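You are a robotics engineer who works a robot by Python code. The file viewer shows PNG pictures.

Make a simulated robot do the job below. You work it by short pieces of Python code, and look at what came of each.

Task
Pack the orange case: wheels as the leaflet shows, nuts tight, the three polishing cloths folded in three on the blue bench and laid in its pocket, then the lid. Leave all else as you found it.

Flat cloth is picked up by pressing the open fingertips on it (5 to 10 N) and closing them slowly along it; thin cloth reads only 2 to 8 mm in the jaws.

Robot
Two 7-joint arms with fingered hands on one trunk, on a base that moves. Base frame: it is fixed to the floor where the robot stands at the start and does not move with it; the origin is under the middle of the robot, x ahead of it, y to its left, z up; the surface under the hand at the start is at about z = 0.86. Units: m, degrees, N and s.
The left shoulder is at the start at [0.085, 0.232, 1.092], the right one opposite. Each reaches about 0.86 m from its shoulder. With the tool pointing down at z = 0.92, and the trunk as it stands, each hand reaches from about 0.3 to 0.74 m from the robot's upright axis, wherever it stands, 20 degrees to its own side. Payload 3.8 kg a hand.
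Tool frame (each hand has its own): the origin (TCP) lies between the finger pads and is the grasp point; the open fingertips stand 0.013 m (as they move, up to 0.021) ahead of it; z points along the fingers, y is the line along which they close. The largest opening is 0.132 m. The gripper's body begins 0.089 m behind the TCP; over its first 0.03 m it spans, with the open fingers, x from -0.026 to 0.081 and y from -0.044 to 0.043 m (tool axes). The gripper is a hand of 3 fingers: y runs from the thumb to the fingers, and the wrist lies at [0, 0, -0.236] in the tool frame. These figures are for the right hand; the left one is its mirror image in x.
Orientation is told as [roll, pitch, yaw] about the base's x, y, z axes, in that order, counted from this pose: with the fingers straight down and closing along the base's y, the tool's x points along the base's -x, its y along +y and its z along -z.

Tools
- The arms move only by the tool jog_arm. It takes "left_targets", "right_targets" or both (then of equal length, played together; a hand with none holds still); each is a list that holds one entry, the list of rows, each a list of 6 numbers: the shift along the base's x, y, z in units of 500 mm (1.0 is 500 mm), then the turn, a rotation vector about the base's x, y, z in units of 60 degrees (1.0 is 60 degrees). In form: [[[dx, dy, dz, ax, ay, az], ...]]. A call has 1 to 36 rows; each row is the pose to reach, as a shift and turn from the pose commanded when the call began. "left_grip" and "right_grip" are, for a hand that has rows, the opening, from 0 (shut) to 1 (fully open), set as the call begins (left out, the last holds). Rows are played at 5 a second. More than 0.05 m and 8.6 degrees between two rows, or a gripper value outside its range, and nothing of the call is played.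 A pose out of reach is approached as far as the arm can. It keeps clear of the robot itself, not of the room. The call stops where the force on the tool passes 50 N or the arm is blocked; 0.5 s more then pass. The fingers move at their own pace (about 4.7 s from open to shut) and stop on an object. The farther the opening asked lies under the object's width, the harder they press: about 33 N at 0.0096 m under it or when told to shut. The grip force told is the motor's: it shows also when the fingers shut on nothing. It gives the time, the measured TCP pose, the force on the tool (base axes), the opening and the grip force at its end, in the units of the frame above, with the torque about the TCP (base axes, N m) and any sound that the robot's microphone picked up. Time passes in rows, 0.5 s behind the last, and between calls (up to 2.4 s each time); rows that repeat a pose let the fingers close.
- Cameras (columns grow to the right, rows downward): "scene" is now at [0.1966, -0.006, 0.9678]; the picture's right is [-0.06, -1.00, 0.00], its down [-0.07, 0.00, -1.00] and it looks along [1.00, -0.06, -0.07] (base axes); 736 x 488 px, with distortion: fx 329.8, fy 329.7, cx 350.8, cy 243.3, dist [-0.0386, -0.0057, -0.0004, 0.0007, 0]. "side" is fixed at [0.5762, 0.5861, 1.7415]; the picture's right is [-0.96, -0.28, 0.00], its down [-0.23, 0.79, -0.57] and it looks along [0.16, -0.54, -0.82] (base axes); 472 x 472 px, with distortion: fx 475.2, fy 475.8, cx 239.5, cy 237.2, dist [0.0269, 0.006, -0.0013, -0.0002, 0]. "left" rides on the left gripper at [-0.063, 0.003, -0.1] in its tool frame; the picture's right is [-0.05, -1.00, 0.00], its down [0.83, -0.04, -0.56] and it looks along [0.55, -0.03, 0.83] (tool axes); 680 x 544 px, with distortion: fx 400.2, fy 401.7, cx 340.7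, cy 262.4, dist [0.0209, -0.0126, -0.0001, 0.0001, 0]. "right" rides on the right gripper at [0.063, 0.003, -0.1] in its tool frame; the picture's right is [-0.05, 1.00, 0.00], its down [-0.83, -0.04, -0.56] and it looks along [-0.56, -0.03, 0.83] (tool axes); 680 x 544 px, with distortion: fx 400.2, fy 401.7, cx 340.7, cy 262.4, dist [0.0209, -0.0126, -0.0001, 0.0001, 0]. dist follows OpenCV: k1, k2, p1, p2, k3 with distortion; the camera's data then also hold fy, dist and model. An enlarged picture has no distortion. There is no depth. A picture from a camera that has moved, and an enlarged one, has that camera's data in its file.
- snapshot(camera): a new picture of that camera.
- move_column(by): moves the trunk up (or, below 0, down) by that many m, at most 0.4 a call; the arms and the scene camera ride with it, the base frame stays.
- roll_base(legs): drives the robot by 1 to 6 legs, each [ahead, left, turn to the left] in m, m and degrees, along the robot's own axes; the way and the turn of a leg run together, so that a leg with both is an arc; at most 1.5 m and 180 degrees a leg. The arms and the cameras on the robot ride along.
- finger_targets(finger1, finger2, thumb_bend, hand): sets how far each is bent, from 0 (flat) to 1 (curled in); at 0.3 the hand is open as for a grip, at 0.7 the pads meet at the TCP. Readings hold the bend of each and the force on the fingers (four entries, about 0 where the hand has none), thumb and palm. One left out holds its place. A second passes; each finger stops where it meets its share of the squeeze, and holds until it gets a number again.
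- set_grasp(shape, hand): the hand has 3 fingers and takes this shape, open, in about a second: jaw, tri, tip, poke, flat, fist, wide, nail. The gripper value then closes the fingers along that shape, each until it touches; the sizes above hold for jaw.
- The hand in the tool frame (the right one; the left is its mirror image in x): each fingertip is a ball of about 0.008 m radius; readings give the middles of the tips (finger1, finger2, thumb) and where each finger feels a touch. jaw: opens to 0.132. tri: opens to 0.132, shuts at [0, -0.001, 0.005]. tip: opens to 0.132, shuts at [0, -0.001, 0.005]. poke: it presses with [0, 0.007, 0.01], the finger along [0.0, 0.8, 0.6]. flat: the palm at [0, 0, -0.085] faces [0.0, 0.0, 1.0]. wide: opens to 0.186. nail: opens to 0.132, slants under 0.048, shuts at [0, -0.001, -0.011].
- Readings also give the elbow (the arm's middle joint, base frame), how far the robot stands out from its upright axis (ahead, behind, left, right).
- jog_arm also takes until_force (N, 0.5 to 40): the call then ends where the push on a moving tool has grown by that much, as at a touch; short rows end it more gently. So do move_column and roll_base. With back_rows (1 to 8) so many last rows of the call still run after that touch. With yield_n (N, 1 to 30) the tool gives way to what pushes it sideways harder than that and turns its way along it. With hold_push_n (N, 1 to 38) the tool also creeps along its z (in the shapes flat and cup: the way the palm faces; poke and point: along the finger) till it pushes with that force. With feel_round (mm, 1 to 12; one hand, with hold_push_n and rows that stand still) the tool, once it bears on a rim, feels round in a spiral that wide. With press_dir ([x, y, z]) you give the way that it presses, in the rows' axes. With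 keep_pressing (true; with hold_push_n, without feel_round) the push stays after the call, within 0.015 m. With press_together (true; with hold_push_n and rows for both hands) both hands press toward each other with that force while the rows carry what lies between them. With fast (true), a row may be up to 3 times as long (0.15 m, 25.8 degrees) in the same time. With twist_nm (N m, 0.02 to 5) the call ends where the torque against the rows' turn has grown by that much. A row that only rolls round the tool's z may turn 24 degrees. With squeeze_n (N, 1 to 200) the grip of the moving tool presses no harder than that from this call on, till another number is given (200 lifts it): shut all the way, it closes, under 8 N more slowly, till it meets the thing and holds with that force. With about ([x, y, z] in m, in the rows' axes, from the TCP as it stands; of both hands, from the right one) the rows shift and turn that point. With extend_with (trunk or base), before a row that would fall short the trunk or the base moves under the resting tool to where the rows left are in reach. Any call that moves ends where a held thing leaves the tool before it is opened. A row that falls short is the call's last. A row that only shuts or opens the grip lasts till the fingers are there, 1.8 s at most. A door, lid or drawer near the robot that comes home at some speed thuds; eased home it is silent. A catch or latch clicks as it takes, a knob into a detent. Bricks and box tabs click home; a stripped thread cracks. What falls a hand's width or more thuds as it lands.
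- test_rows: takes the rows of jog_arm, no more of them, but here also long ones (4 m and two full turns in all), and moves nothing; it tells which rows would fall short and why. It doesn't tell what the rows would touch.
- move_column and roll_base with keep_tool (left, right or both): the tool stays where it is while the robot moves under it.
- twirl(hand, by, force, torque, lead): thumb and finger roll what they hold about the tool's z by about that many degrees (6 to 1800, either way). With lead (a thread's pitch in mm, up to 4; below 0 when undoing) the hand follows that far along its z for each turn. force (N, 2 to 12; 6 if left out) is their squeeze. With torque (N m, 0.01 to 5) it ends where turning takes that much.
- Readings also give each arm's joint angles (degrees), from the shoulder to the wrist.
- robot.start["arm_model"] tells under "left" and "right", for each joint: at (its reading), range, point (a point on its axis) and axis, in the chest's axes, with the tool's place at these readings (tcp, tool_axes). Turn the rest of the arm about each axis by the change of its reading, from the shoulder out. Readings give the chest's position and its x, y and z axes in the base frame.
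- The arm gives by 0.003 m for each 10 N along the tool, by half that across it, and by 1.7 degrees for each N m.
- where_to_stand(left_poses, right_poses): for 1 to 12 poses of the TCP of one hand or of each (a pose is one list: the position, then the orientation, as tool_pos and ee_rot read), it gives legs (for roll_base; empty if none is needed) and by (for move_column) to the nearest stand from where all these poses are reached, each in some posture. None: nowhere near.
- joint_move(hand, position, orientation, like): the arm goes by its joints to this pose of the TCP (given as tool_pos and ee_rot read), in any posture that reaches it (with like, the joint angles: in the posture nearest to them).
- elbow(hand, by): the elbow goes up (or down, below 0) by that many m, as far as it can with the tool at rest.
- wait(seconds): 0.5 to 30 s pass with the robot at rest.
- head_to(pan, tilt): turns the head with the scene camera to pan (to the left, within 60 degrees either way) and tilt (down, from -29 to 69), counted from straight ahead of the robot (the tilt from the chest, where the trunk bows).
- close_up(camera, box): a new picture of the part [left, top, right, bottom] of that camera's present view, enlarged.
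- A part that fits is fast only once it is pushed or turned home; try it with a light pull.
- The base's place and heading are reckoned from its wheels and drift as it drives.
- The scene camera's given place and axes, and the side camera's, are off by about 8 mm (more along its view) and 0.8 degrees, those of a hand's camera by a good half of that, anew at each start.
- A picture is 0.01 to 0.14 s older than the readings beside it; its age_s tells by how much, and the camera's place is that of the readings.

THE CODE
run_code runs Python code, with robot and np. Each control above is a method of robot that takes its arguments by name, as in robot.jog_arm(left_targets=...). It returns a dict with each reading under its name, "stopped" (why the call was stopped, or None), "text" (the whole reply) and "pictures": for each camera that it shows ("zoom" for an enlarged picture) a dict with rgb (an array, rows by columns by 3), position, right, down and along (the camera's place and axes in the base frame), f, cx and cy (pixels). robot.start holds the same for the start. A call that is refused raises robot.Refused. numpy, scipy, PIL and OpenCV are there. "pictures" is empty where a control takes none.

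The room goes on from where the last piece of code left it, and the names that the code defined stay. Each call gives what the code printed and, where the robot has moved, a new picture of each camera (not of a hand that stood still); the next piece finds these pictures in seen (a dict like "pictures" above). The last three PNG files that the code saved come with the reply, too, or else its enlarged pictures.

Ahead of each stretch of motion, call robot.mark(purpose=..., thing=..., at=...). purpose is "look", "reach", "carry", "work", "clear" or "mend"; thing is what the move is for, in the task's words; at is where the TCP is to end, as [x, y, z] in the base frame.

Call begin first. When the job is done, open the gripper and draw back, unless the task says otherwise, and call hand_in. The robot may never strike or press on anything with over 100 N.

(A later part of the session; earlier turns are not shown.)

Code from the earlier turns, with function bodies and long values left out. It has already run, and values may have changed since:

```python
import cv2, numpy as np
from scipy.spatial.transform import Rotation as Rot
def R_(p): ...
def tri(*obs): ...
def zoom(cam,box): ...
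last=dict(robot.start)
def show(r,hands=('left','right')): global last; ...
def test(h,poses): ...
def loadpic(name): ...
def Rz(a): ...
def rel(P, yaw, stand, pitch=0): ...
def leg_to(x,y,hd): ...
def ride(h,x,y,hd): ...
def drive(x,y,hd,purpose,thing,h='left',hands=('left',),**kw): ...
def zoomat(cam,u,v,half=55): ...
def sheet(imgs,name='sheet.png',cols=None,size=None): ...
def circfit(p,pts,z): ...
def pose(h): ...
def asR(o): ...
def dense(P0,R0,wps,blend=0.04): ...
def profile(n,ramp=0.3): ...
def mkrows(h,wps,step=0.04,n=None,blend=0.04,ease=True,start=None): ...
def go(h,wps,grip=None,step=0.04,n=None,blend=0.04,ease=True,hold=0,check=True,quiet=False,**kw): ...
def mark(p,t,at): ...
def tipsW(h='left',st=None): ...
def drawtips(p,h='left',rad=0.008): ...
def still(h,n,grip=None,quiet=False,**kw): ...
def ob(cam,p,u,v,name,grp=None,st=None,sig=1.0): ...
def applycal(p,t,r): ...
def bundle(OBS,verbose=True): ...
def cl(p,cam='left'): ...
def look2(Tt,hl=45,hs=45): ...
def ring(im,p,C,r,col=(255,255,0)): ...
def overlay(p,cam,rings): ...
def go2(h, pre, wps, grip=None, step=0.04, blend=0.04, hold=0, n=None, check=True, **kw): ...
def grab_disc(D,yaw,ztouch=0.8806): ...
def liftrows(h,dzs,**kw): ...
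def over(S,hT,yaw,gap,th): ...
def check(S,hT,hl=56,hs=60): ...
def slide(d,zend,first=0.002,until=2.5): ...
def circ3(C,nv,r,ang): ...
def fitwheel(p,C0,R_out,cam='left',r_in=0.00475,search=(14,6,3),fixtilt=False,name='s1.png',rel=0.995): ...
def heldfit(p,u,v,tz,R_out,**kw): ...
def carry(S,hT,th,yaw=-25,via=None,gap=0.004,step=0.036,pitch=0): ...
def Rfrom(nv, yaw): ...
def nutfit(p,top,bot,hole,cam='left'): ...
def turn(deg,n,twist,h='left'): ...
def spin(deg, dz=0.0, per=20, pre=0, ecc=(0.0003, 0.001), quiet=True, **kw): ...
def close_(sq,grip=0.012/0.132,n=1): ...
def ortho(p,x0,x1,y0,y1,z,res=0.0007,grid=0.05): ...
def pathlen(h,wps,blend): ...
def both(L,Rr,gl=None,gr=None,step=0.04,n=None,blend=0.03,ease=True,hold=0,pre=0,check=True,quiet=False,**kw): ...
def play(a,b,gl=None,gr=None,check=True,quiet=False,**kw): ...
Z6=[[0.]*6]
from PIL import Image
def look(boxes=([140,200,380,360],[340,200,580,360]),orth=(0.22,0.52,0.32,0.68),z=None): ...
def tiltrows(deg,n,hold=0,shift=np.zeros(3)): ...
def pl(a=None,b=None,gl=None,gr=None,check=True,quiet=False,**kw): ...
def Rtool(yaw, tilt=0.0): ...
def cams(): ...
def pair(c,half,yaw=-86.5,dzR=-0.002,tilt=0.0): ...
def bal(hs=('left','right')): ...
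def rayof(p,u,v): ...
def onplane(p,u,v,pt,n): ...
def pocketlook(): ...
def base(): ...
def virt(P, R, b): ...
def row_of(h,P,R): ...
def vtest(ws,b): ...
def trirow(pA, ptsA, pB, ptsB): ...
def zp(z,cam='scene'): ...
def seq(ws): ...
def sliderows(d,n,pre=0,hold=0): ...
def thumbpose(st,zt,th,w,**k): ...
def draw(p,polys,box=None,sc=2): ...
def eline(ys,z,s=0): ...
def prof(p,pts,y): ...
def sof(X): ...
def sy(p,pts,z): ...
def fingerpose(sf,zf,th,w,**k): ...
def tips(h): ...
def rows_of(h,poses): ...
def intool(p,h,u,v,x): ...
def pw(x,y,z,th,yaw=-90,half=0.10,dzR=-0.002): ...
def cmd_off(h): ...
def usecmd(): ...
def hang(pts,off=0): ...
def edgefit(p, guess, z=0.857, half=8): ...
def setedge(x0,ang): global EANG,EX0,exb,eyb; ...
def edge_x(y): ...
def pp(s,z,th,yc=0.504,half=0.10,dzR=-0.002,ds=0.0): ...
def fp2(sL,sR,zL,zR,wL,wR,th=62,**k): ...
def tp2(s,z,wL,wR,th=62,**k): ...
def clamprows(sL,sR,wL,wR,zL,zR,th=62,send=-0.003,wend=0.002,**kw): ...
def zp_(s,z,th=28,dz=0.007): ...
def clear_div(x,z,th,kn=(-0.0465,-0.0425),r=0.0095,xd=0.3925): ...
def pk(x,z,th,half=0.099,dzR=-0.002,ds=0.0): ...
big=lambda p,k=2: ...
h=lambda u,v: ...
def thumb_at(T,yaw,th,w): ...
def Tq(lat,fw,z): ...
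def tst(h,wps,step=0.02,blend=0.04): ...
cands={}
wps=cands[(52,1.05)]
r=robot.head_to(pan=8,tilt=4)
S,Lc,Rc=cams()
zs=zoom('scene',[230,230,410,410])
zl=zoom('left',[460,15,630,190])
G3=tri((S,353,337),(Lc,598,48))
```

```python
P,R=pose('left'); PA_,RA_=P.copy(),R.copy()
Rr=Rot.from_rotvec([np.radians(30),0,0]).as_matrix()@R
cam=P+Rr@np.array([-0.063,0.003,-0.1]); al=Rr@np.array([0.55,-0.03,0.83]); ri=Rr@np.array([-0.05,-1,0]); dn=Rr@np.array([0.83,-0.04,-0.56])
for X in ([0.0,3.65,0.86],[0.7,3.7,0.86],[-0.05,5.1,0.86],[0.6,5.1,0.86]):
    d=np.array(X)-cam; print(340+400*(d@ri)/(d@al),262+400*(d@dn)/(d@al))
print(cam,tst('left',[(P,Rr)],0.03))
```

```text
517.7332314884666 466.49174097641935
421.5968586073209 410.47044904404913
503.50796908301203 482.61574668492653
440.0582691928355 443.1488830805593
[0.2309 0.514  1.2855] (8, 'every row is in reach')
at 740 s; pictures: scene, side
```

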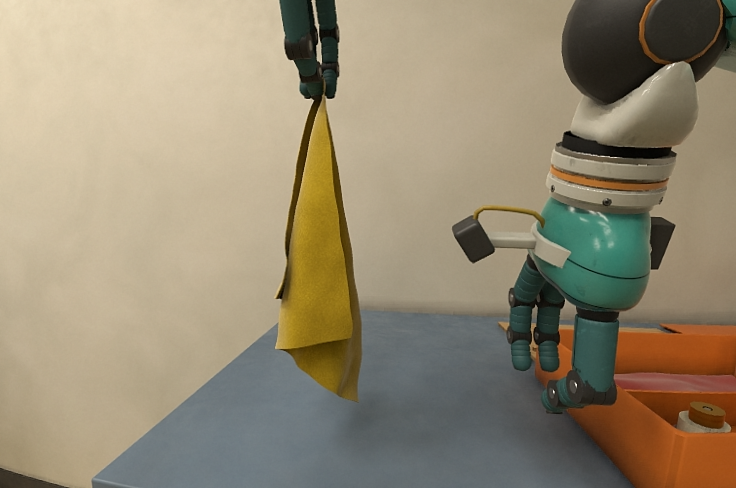

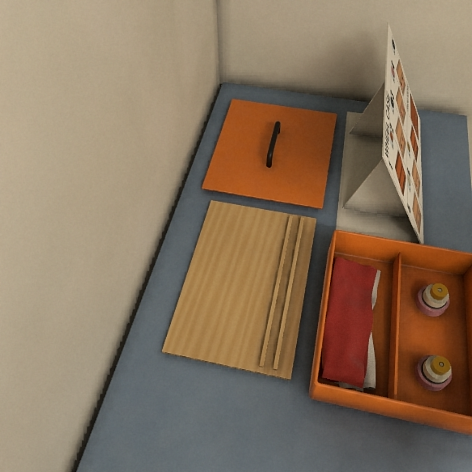

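```python
def viewpx(Rr,P):
    cam=P+Rr@np.array([-0.063,0.003,-0.1]); al=Rr@np.array([0.55,-0.03,0.83]); ri=Rr@np.array([-0.05,-1,0]); dn=Rr@np.array([0.83,-0.04,-0.56])
    return cam.round(3),[(int(340+400*(d@ri)/(d@al)),int(262+400*(d@dn)/(d@al))) for d in [np.array(X)-cam for X in ([0.0,3.65,0.86],[0.7,3.7,0.86],[-0.05,5.1,0.86],[0.6,5.1,0.86])]]
for a,b in [(25,0),(25,-6),(28,-8),(22,-8)]:
    Rr=Rot.from_rotvec([0,0,np.radians(-b)]).as_matrix()@RA_@Rot.from_rotvec([0,np.radians(a),0]).as_matrix(); print(a,b,Rr[:,2].round(2),viewpx(Rr,PA_),tst('left',[(PA_,Rr)],0.03))
```

```text
25 0 [ 0.53  0.42 -0.74] (array([0.252, 0.511, 1.299]), [(380, 470), (303, 408), (363, 484), (313, 441)]) (7, 'every row is in reach')
25 -6 [ 0.48  0.48 -0.74] (array([0.263, 0.508, 1.299]), [(343, 440), (270, 379), (326, 453), (279, 411)]) (8, 'every row is in reach')
28 -8 [ 0.44  0.54 -0.72] (array([0.27 , 0.504, 1.295]), [(333, 407), (261, 348), (316, 418), (269, 379)]) (9, 'every row is in reach')
22 -8 [ 0.48  0.45 -0.75] (array([0.263, 0.51 , 1.303]), [(331, 455), (258, 392), (313, 468), (265, 425)]) (7, 'every row is in reach')
at 740 s; pictures: scene, side
```

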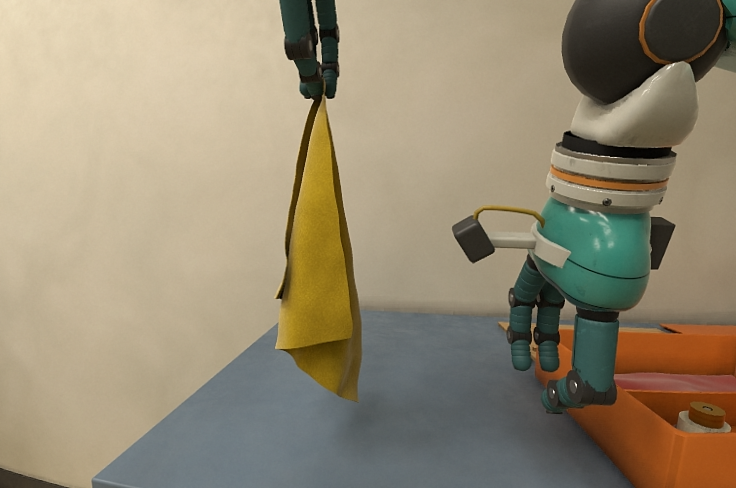

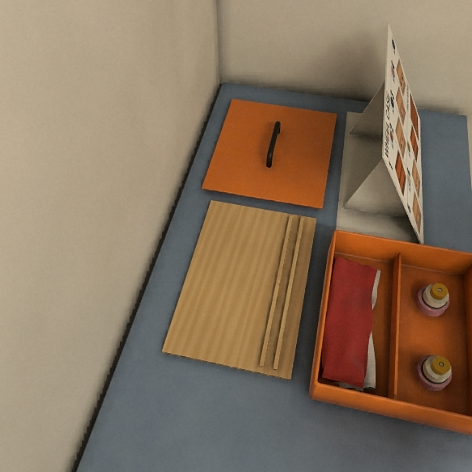

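```python
Rr=RA_@Rot.from_rotvec([0,np.radians(21),0]).as_matrix()
mark('look','yellow polishing cloth',PA_)
r=go('left',[(PA_,Rr)],step=0.02,hold=1)
_,px=viewpx(Rr,PA_); print(px)
z=zoom('left',[280,425,400,521]); print(z['rgb'].shape)
Image.fromarray(cv2.resize(z['rgb'],None,fx=2,fy=2,interpolation=cv2.INTER_CUBIC)).rotate(-35,resample=Image.BICUBIC,expand=True).rotate(180).save('a_sheet.png')
```

```text
t 742.2 stopped: None
left pos [0.2865, 0.6098, 1.2453] rot [37.6, 16.7, -76.7] F [-1.8, -1.2, 1.0] T [0.06, -0.12, 0.0] gap 0.0 gf 16.2
   q [151.0, 40.0, -118.0, 88.0, -74.3, 76.6, -111.8] elb [-0.0411, 0.7431, 1.467] ff [0.0, 0.0, 0.0, 0.1, 0.1, 0.1] tips [[-0.0121, 0.003, 0.0069], [0.0115, 0.0008, 0.0035], [-0.0001, -0.0035, 0.0043]]
base [-0.2447, 0.4811, 4.0] chest [-0.2574, 0.4771, 1.1805] [0.9877, 0.0671, -0.1413] travel [-0.478, 0.004]
  >> left joints allow a turn about the tool's z of: [60.0, -290.0]
[(381, 506), (301, 440), (364, 522), (311, 475)]
(545, 680, 3)
at 742 s; pictures: scene, left, side, a_sheet.png
```

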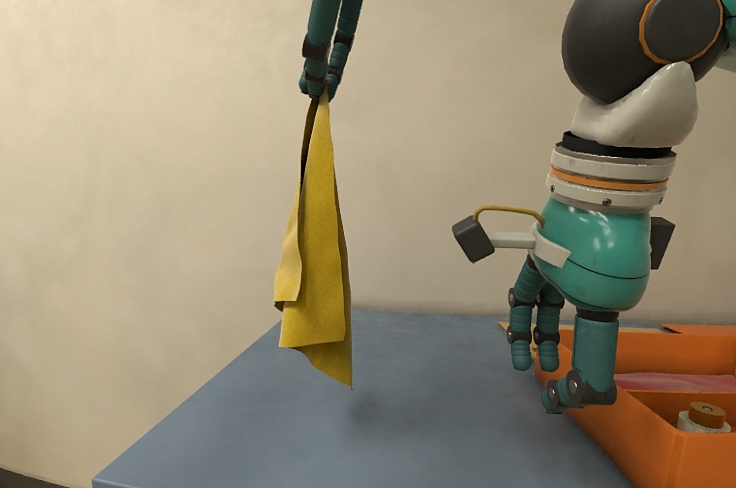

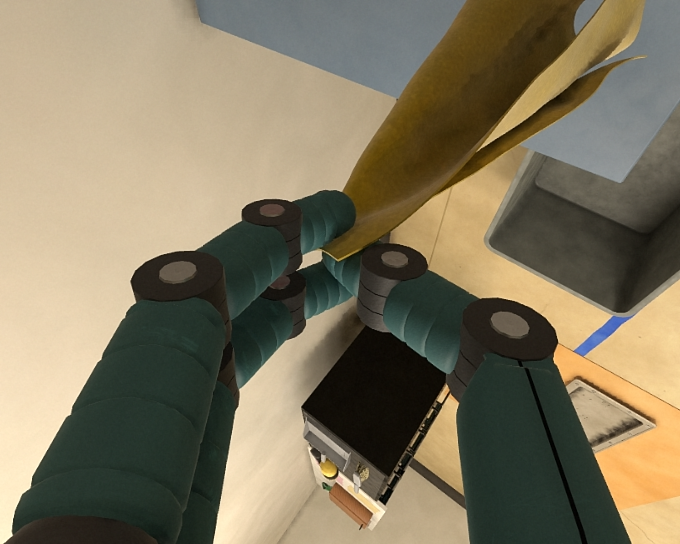

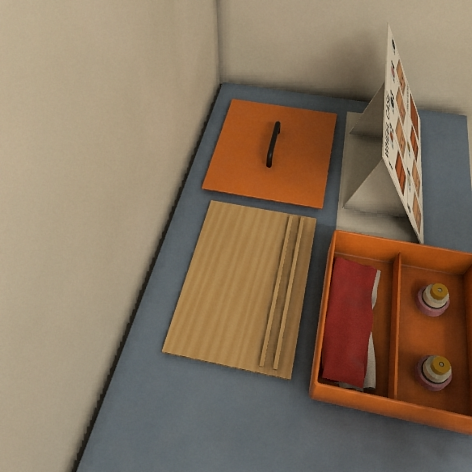

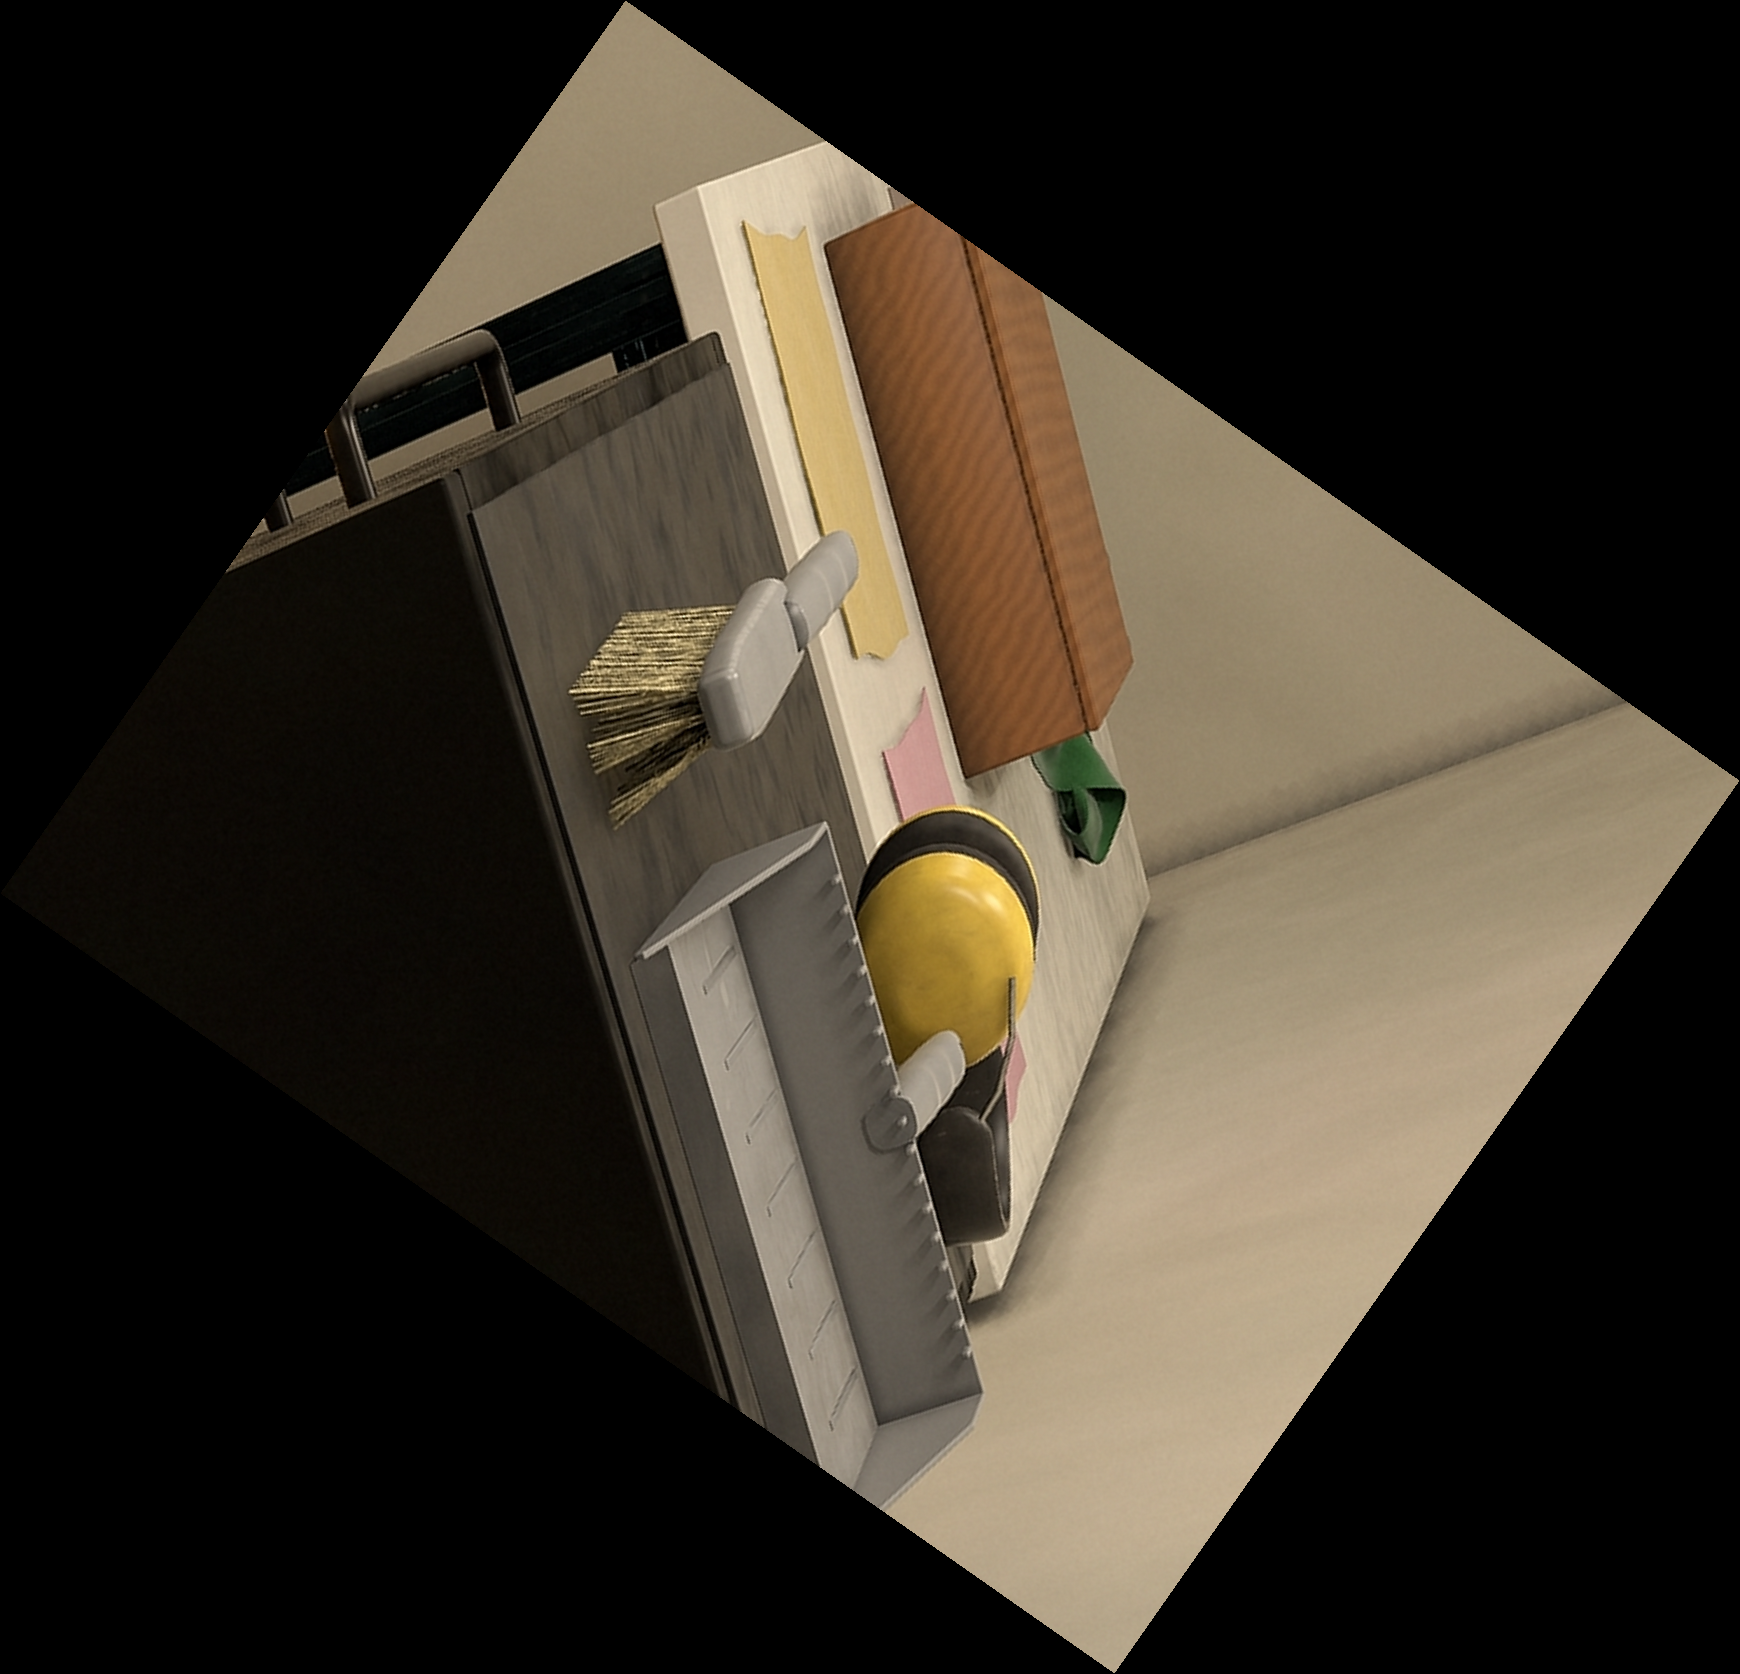

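```python
def Rside(a,pitch=0):
    a=np.radians(a); R=np.c_[[0,0,1.],[np.cos(a),np.sin(a),0],[-np.sin(a),np.cos(a),0]]
    return R@Rot.from_rotvec([0,np.radians(pitch),0]).as_matrix()
Lw=[(PA_+[0,0,0.045],RA_)]
for a in (8,0,-10,-20):
    Rw=[(np.array([0.245,0.44,1.03]),Rot.from_rotvec([np.radians(45),0,0]).as_matrix()@Rtool(-90+a/2,-10)),(np.array([0.255,0.50,1.055]),Rside(a))]
    n=max(len(mkrows('left',Lw,0.03)),len(mkrows('right',Rw,0.03)))
    ra=mkrows('left',Lw,0.03,n); rb=mkrows('right',Rw+[(np.array([0.255,0.585,1.055]),Rside(a))],0.03)
    print(a,n,robot.test_rows(left_targets=[ra])['text'].split('\n')[0][:100],'|',robot.test_rows(right_targets=[rb])['text'].split('\n')[0][:200])
```

```text
8 24 every row is in reach | every row is in reach
0 24 every row is in reach | every row is in reach
-10 24 every row is in reach | every row is in reach
-20 24 every row is in reach | every row is in reach
at 743 s; pictures: scene, side
```

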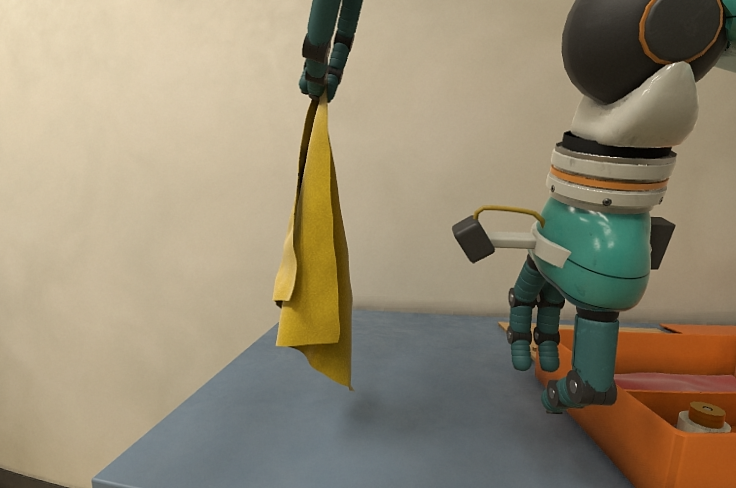

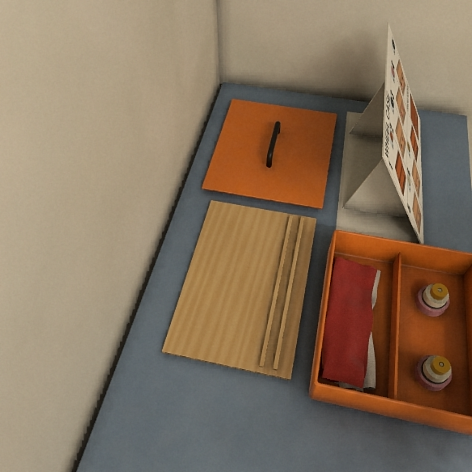

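```python
import inspect,time
from PIL import Image
S,Lc,Rc=cams()
print(pose('left')[0],last['left_ee_rot'],pose('right')[0],last['right_ee_rot'])
sd=robot.snapshot(camera='side')['pictures']['side']
Image.fromarray(S['rgb']).save('/tmp/a.png');Image.fromarray(Rc['rgb']).save('/tmp/b.png');Image.fromarray(Lc['rgb']).save('/tmp/c.png')
```

```text
[0.2865 0.6098 1.2453] [37.6, 16.7, -76.7] [0.2318 0.4011 0.9831] [22.1, -0.3, -85.8]
at 743 s; pictures: a.png, b.png, c.png
```

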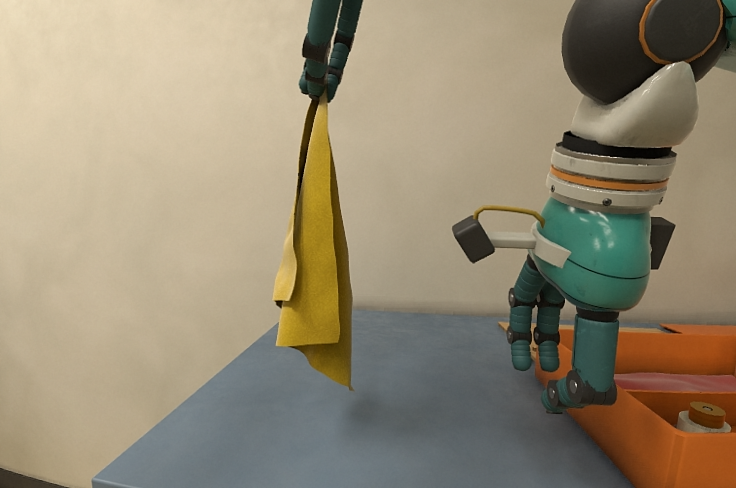

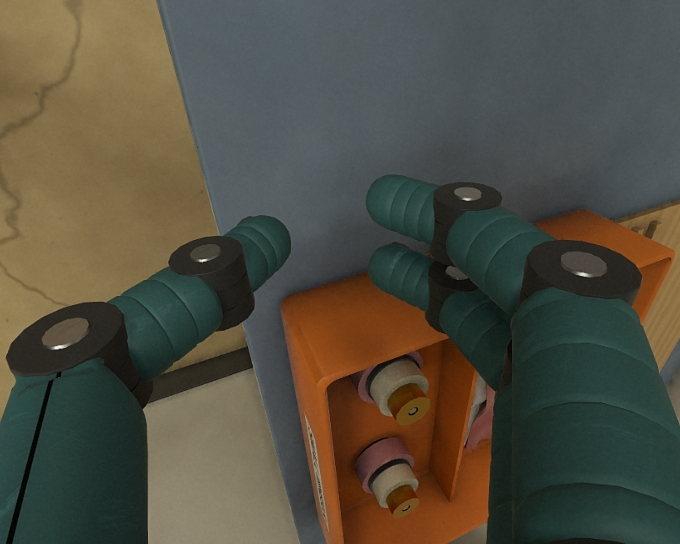

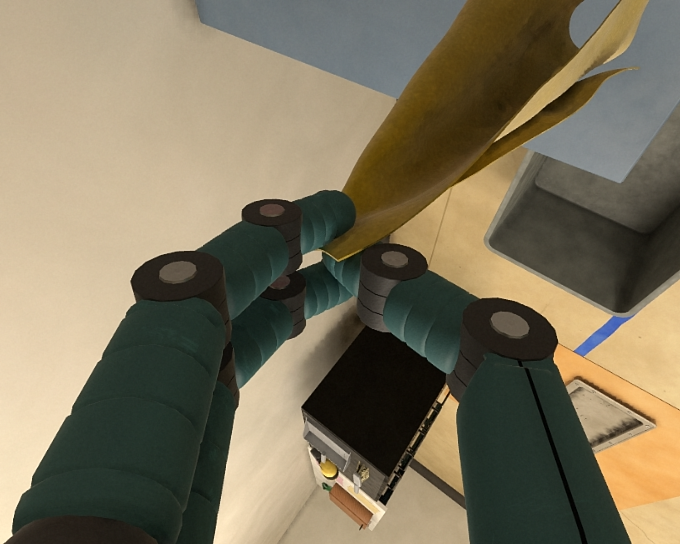

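```python
mark('reach','yellow polishing cloth (second corner)',[0.255,0.50,1.055])
Rs=Rside(4)
Rmid=Rot.from_matrix(np.stack([pose('right')[1],Rs])).mean().as_matrix()
L=[(PA_+[0,0,0.045],RA_)]
Rr=[(np.array([0.245,0.44,1.03]),Rmid),(np.array([0.255,0.50,1.055]),Rs)]
r=both(L,Rr,gr=0.048/0.132,step=0.03,hold=2)
```

```text
t 748.5 stopped: None
left pos [0.2858, 0.6107, 1.2894] rot [35.8, -0.4, -89.1] F [-2.6, -0.8, 1.1] T [0.09, -0.22, 0.08] gap 0.0 gf 16.2
   q [149.6, 54.8, -110.9, 89.8, -68.5, 67.4, -124.1] elb [-0.062, 0.8219, 1.4599] ff [0.0, 0.0, 0.0, 0.0, 0.0, 0.1] tips [[-0.0121, 0.003, 0.0069], [0.0115, 0.0008, 0.0035], [0.0003, -0.0048, 0.0041]]
right pos [0.2543, 0.4996, 1.0553] rot [-94.4, 89.8, 179.6] F [0.4, -0.1, 0.5] T [-0.13, -0.03, 0.1] gap 0.0483 gf 0.1
   q [50.8, 42.7, -35.5, 86.2, 141.1, -53.2, 11.7] elb [0.0321, 0.0869, 1.0229] ff [0.1, 0.0, 0.0, 0.1, 0.1, 0.0] tips [[0.0122, 0.0316, 0.0052], [-0.012, 0.0317, 0.0047], [-0.0003, -0.0327, 0.0042]]
base [-0.2447, 0.4811, 4.0] chest [-0.2575, 0.477, 1.1805] [0.9877, 0.0672, -0.1413] travel [-0.478, 0.004]
  >> left joints allow a turn about the tool's z of: [50.0, -310.0]
  >> right joints allow a turn about the tool's z of: [170.0, -200.0]
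at 749 s; pictures: scene, right, left, side
```

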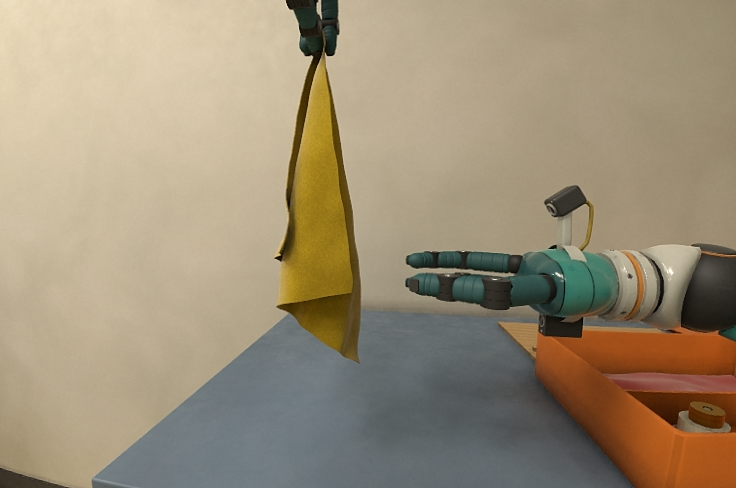

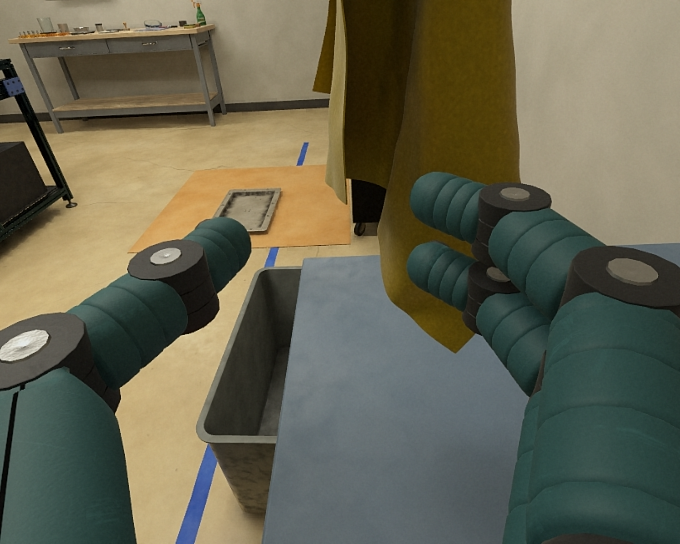

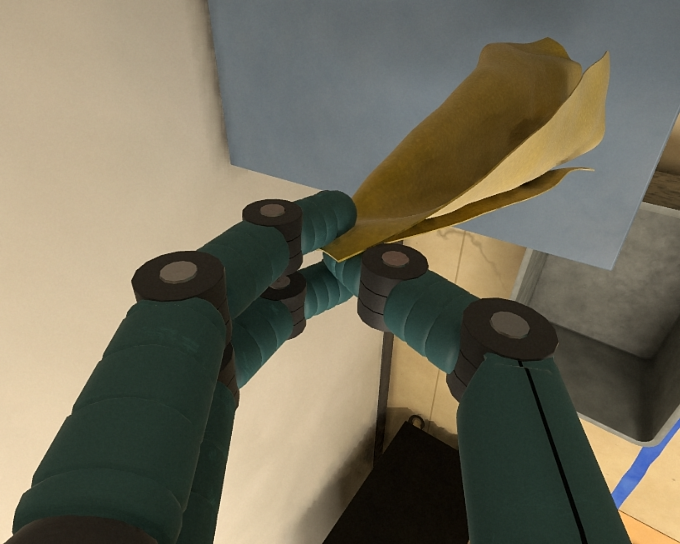

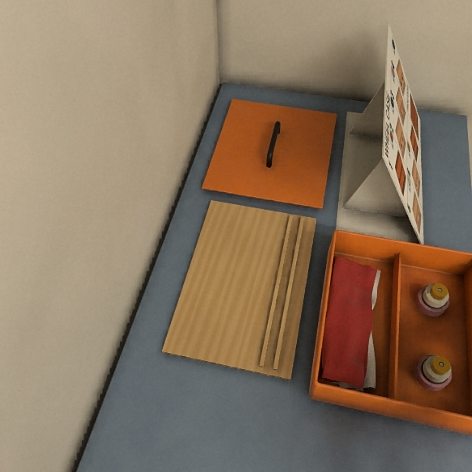

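```python
S,Lc,Rc=cams()
zs=zoom('scene',[260,200,420,370]); zr=zoom('right',[280,60,440,240]); zl=zoom('left',[500,20,640,200])
sheet([zs,zr,zl],'/tmp/s.png')
print(zs['rgb'].shape,zr['rgb'].shape,zl['rgb'].shape)
print(tri((S,352,292),(Rc,346,204),(Lc,608,53)))
```

```text
(486, 736, 3) (545, 680, 3) (545, 680, 3)
(array([0.2543, 0.5638, 1.0384]), [0.0017, 0.0014, 0.0006])
at 749 s; pictures: none, as the robot has not moved
```

View /tmp/s.png

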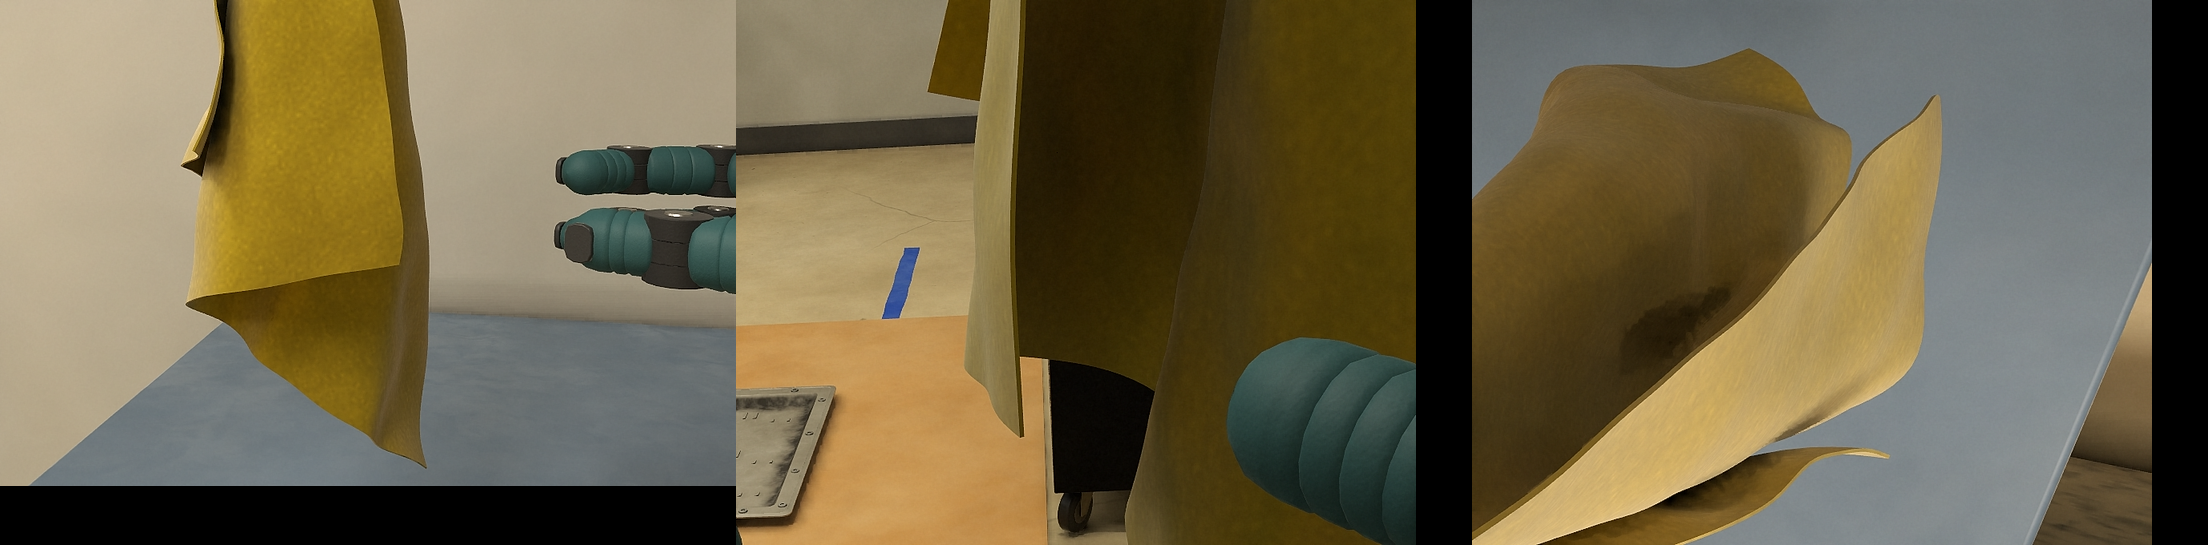

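```python
mark('reach','yellow polishing cloth (second corner)',[0.2505,0.582,1.060])
r=go('right',[(np.array([0.2505,0.582,1.060]),Rside(6))],grip=0.036/0.132,step=0.02,hold=1)
```

```text
t 750.3 stopped: None
right pos [0.2512, 0.5823, 1.0601] rot [116.7, 89.9, 32.6] F [0.4, 0.0, 0.5] T [-0.13, -0.04, 0.09] gap 0.035 gf 0.1
   q [57.5, 34.1, -41.0, 82.3, 137.7, -48.0, 12.9] elb [0.061, 0.1422, 1.0249] ff [0.0, 0.0, 0.1, 0.0, 0.0, 0.1] tips [[0.0119, 0.0267, 0.0048], [-0.0124, 0.0257, 0.0044], [-0.0001, -0.0276, 0.0037]]
base [-0.2447, 0.4811, 4.0] chest [-0.2574, 0.4771, 1.1805] [0.9877, 0.0671, -0.1413] travel [-0.478, 0.004]
  >> right joints allow a turn about the tool's z of: [170.0, -200.0]
at 750 s; pictures: scene, right, side
```

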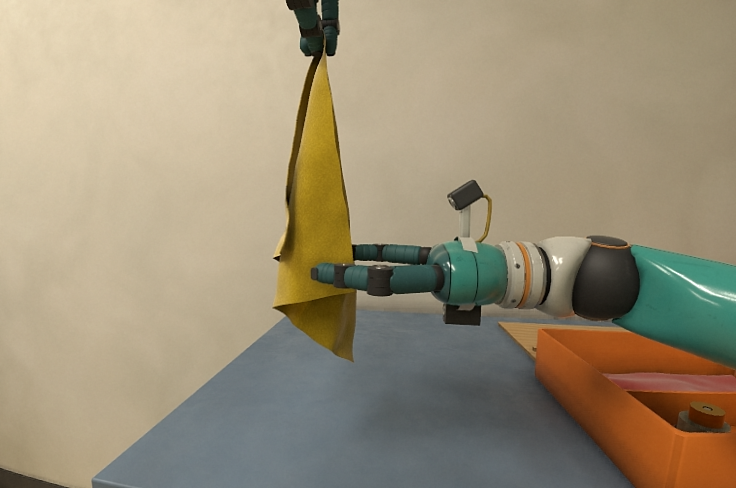

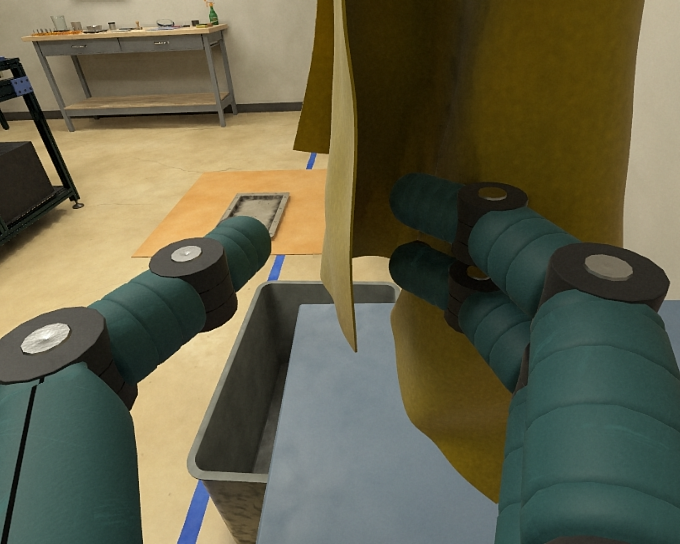

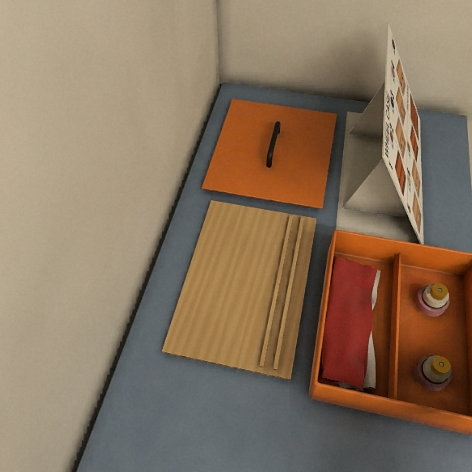

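```python
S,Lc,Rc=cams()
G,e=tri((S,350,292),(Rc,356,351)); P,R=pose('right'); print(G,e,R.T@(G-P))
if abs((R.T@(G-P))[2]+0.018)<0.008:
    mark('reach','yellow polishing cloth (second corner)',P)
    r=pl(None,Z6*8,gr=0,squeeze_n=15)
```

```text
[0.2596 0.5657 1.036 ] [0.0001, 0.0001] [-0.0241  0.0066 -0.0174]
t 754.3 stopped: None
right pos [0.2512, 0.582, 1.0601] rot [113.5, 89.9, 29.3] F [0.5, 0.0, 0.8] T [-0.13, -0.04, 0.11] gap 0.0 gf 15.0
   q [57.4, 34.1, -41.0, 82.4, 137.7, -48.0, 13.0] elb [0.0609, 0.1411, 1.0249] ff [0.0, 0.0, 0.1, 0.0, 0.1, 0.1] tips [[0.0119, 0.0041, 0.0043], [-0.0116, 0.0046, 0.0051], [-0.0005, -0.0056, 0.0033]]
base [-0.2447, 0.4811, 4.0] chest [-0.2574, 0.4771, 1.1805] [0.9877, 0.0672, -0.1414] travel [-0.478, 0.004]
  >> right joints allow a turn about the tool's z of: [170.0, -200.0]
at 754 s; pictures: scene, right, side
```

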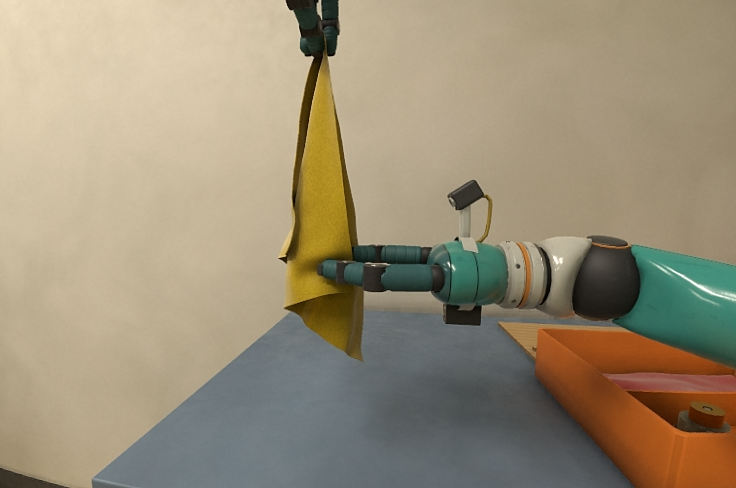

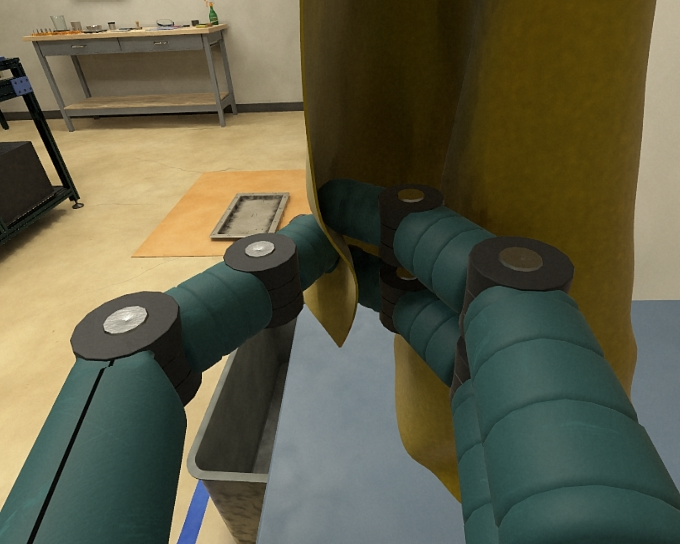

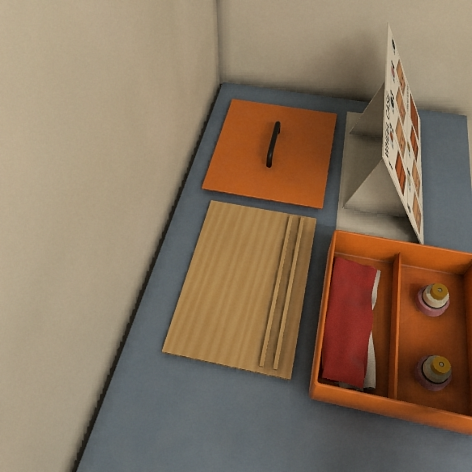

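```python
HY=0.113
W=pp(0.10,1.16,28,half=HY); print(W[0][0],W[1][0])
PL0,RL0=pose('left');PR0,RR0=pose('right')
def slerp(Ra,Rb,f): return Rot.from_rotvec(Rot.from_matrix(Rb@Ra.T).as_rotvec()*f).as_matrix()@Ra
Ls=[];Rs_=[]
d0=PL0-PR0;d1=W[0][0]-W[1][0]
for f in (0.33,0.66,1.0):
    pl_=PL0+(W[0][0]-PL0)*f+np.array([0,0,0.025])*np.sin(np.pi*f)
    d=d0+(d1-d0)*f; n=np.linalg.norm(d); d=d/n*(np.linalg.norm(d1) if f==1 else 0.212)
    Ls.append((pl_,slerp(RL0,W[0][1],f)));Rs_.append((pl_-d,slerp(RR0,W[1][1],f)))
n=20
a=mkrows('left',Ls,0.03,n,0.03);b=mkrows('right',Rs_,0.03,n,0.03)
A=PL0+np.array(a)[:,:3]*0.5;B=PR0+np.array(b)[:,:3]*0.5
print(np.round(np.linalg.norm(A-B,axis=1),3)); print(np.round(np.c_[A,B],3)[::3])
print(robot.test_rows(left_targets=[a],right_targets=[b])['text'])
```

```text
[0.2887 0.6243 1.16  ] [0.3061 0.399  1.158 ]
[0.231 0.227 0.221 0.214 0.207 0.201 0.197 0.193 0.191 0.191 0.195 0.201
 0.205 0.208 0.211 0.215 0.219 0.222 0.225 0.226]
[[0.286 0.611 1.287 0.252 0.579 1.061]
 [0.287 0.613 1.274 0.257 0.555 1.07 ]
 [0.287 0.617 1.25  0.265 0.511 1.086]
 [0.288 0.619 1.225 0.277 0.467 1.11 ]
 [0.288 0.621 1.199 0.289 0.427 1.134]
 [0.289 0.623 1.175 0.3   0.41  1.149]
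 [0.289 0.624 1.162 0.305 0.4   1.157]]
every row is in reach
left fingertips at the last pose, as now bent (base frame): [[0.296, 0.613, 1.156], [0.291, 0.637, 1.157], [0.287, 0.624, 1.155]]
right fingertips at the last pose, as now bent (base frame): [[0.311, 0.412, 1.156], [0.314, 0.388, 1.156], [0.303, 0.399, 1.153]]
at 754 s; pictures: scene, side
```

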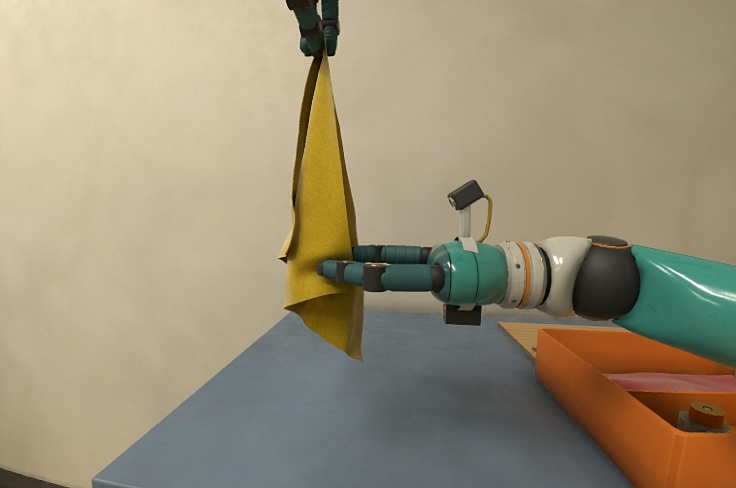

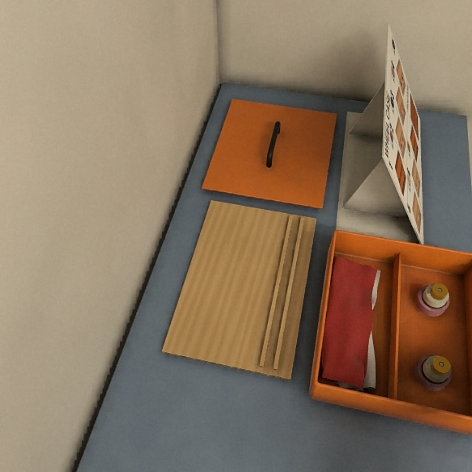

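```python
a=np.array(a);b=np.array(b);f=profile(n)
for m in (a,b): m[:,2]+=0.015*np.sin(np.pi*f)/0.5
a=a.tolist();b=b.tolist()
mark('work','yellow polishing cloth (spread it to fold)',W[1][0])
r=play(a+[a[-1]]*2,b+[b[-1]]*2)
r=robot.head_to(pan=0,tilt=16);show(r,())
```

```text
t 758.8 stopped: None
left pos [0.2887, 0.6245, 1.1602] rot [28.1, -0.1, -85.6] F [-1.9, -1.0, 1.5] T [0.11, -0.17, 0.05] gap 0.0 gf 16.1
   q [140.5, 53.4, -115.6, 97.6, -72.9, 60.0, -115.1] elb [-0.0259, 0.8269, 1.4279] ff [0.0, 0.0, 0.0, 0.1, 0.0, 0.0] tips [[-0.0121, 0.003, 0.0069], [0.0115, 0.0008, 0.0035], [0.0003, -0.0048, 0.0041]]
right pos [0.3059, 0.399, 1.1577] rot [27.7, -0.2, -85.5] F [0.3, 0.2, 0.1] T [0.01, 0.05, -0.02] gap 0.0 gf 14.8
   q [113.0, 56.7, -76.7, 97.7, 87.7, -84.0, 66.0] elb [0.072, 0.1217, 1.328] ff [0.0, 0.0, 0.0, 0.1, 0.0, 0.0] tips [[0.012, 0.0037, 0.005], [-0.0117, 0.0035, 0.0049], [-0.0005, -0.0056, 0.0033]]
base [-0.2447, 0.4811, 4.0] chest [-0.2579, 0.4769, 1.1812] [0.9882, 0.0672, -0.1378] travel [-0.478, 0.004]
  >> left joints allow a turn about the tool's z of: [60.0, -300.0]
  >> right joints allow a turn about the tool's z of: [100.0, -230.0]
t 760.0 stopped: None
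base [-0.2447, 0.4811, 4.0] chest [-0.2581, 0.4769, 1.1812] [0.9882, 0.0672, -0.1376] travel [-0.478, 0.004]
at 760 s; pictures: scene, right, left, side
```

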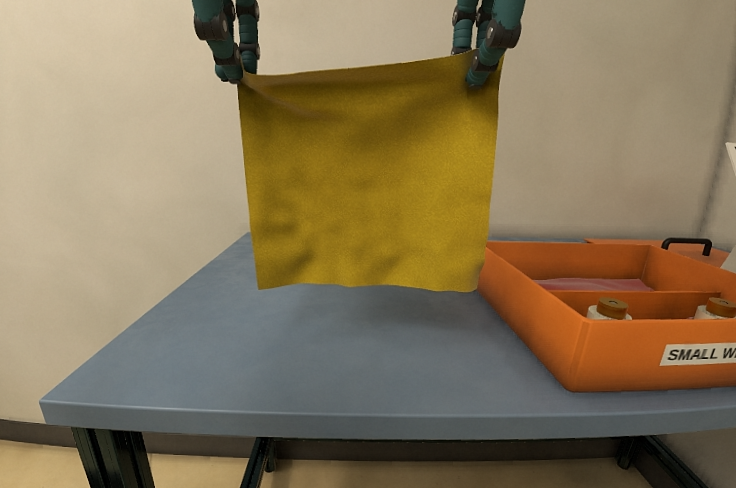

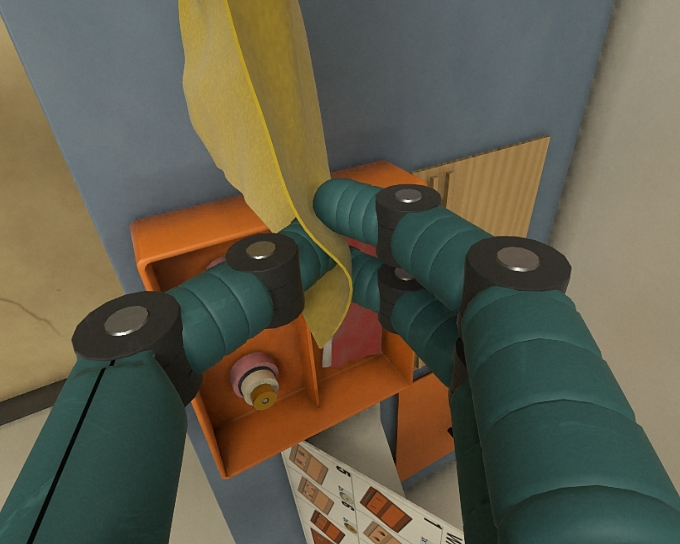

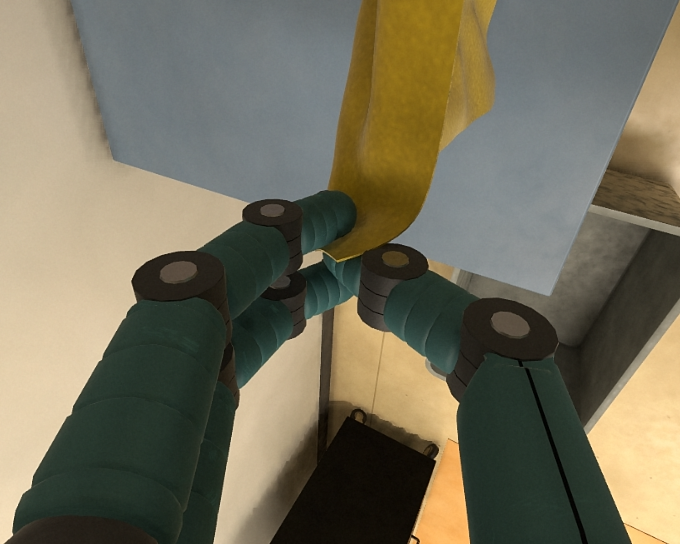

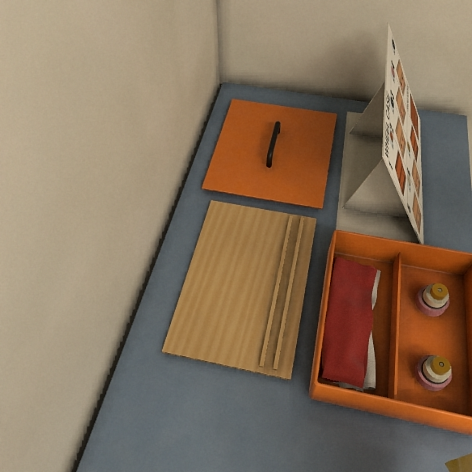

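```python
S,Lc,Rc=cams()
zs=zoom('scene',[215,30,535,310]); Image.fromarray(zs['rgb']).save('/tmp/a.png')
print(tri((S,259,289),(Lc,493,110)))
print(tri((S,477,291),(Rc,283,233)))
print(tri((S,504,51),(Rc,321,348)))
```

```text
(array([0.283 , 0.6144, 0.9379]), [0.004, 0.004])
(array([0.3736, 0.3136, 0.9198]), [0.0331, 0.0331])
(array([0.2948, 0.3759, 1.1753]), [0.002, 0.002])
at 760 s; pictures: a.png
```

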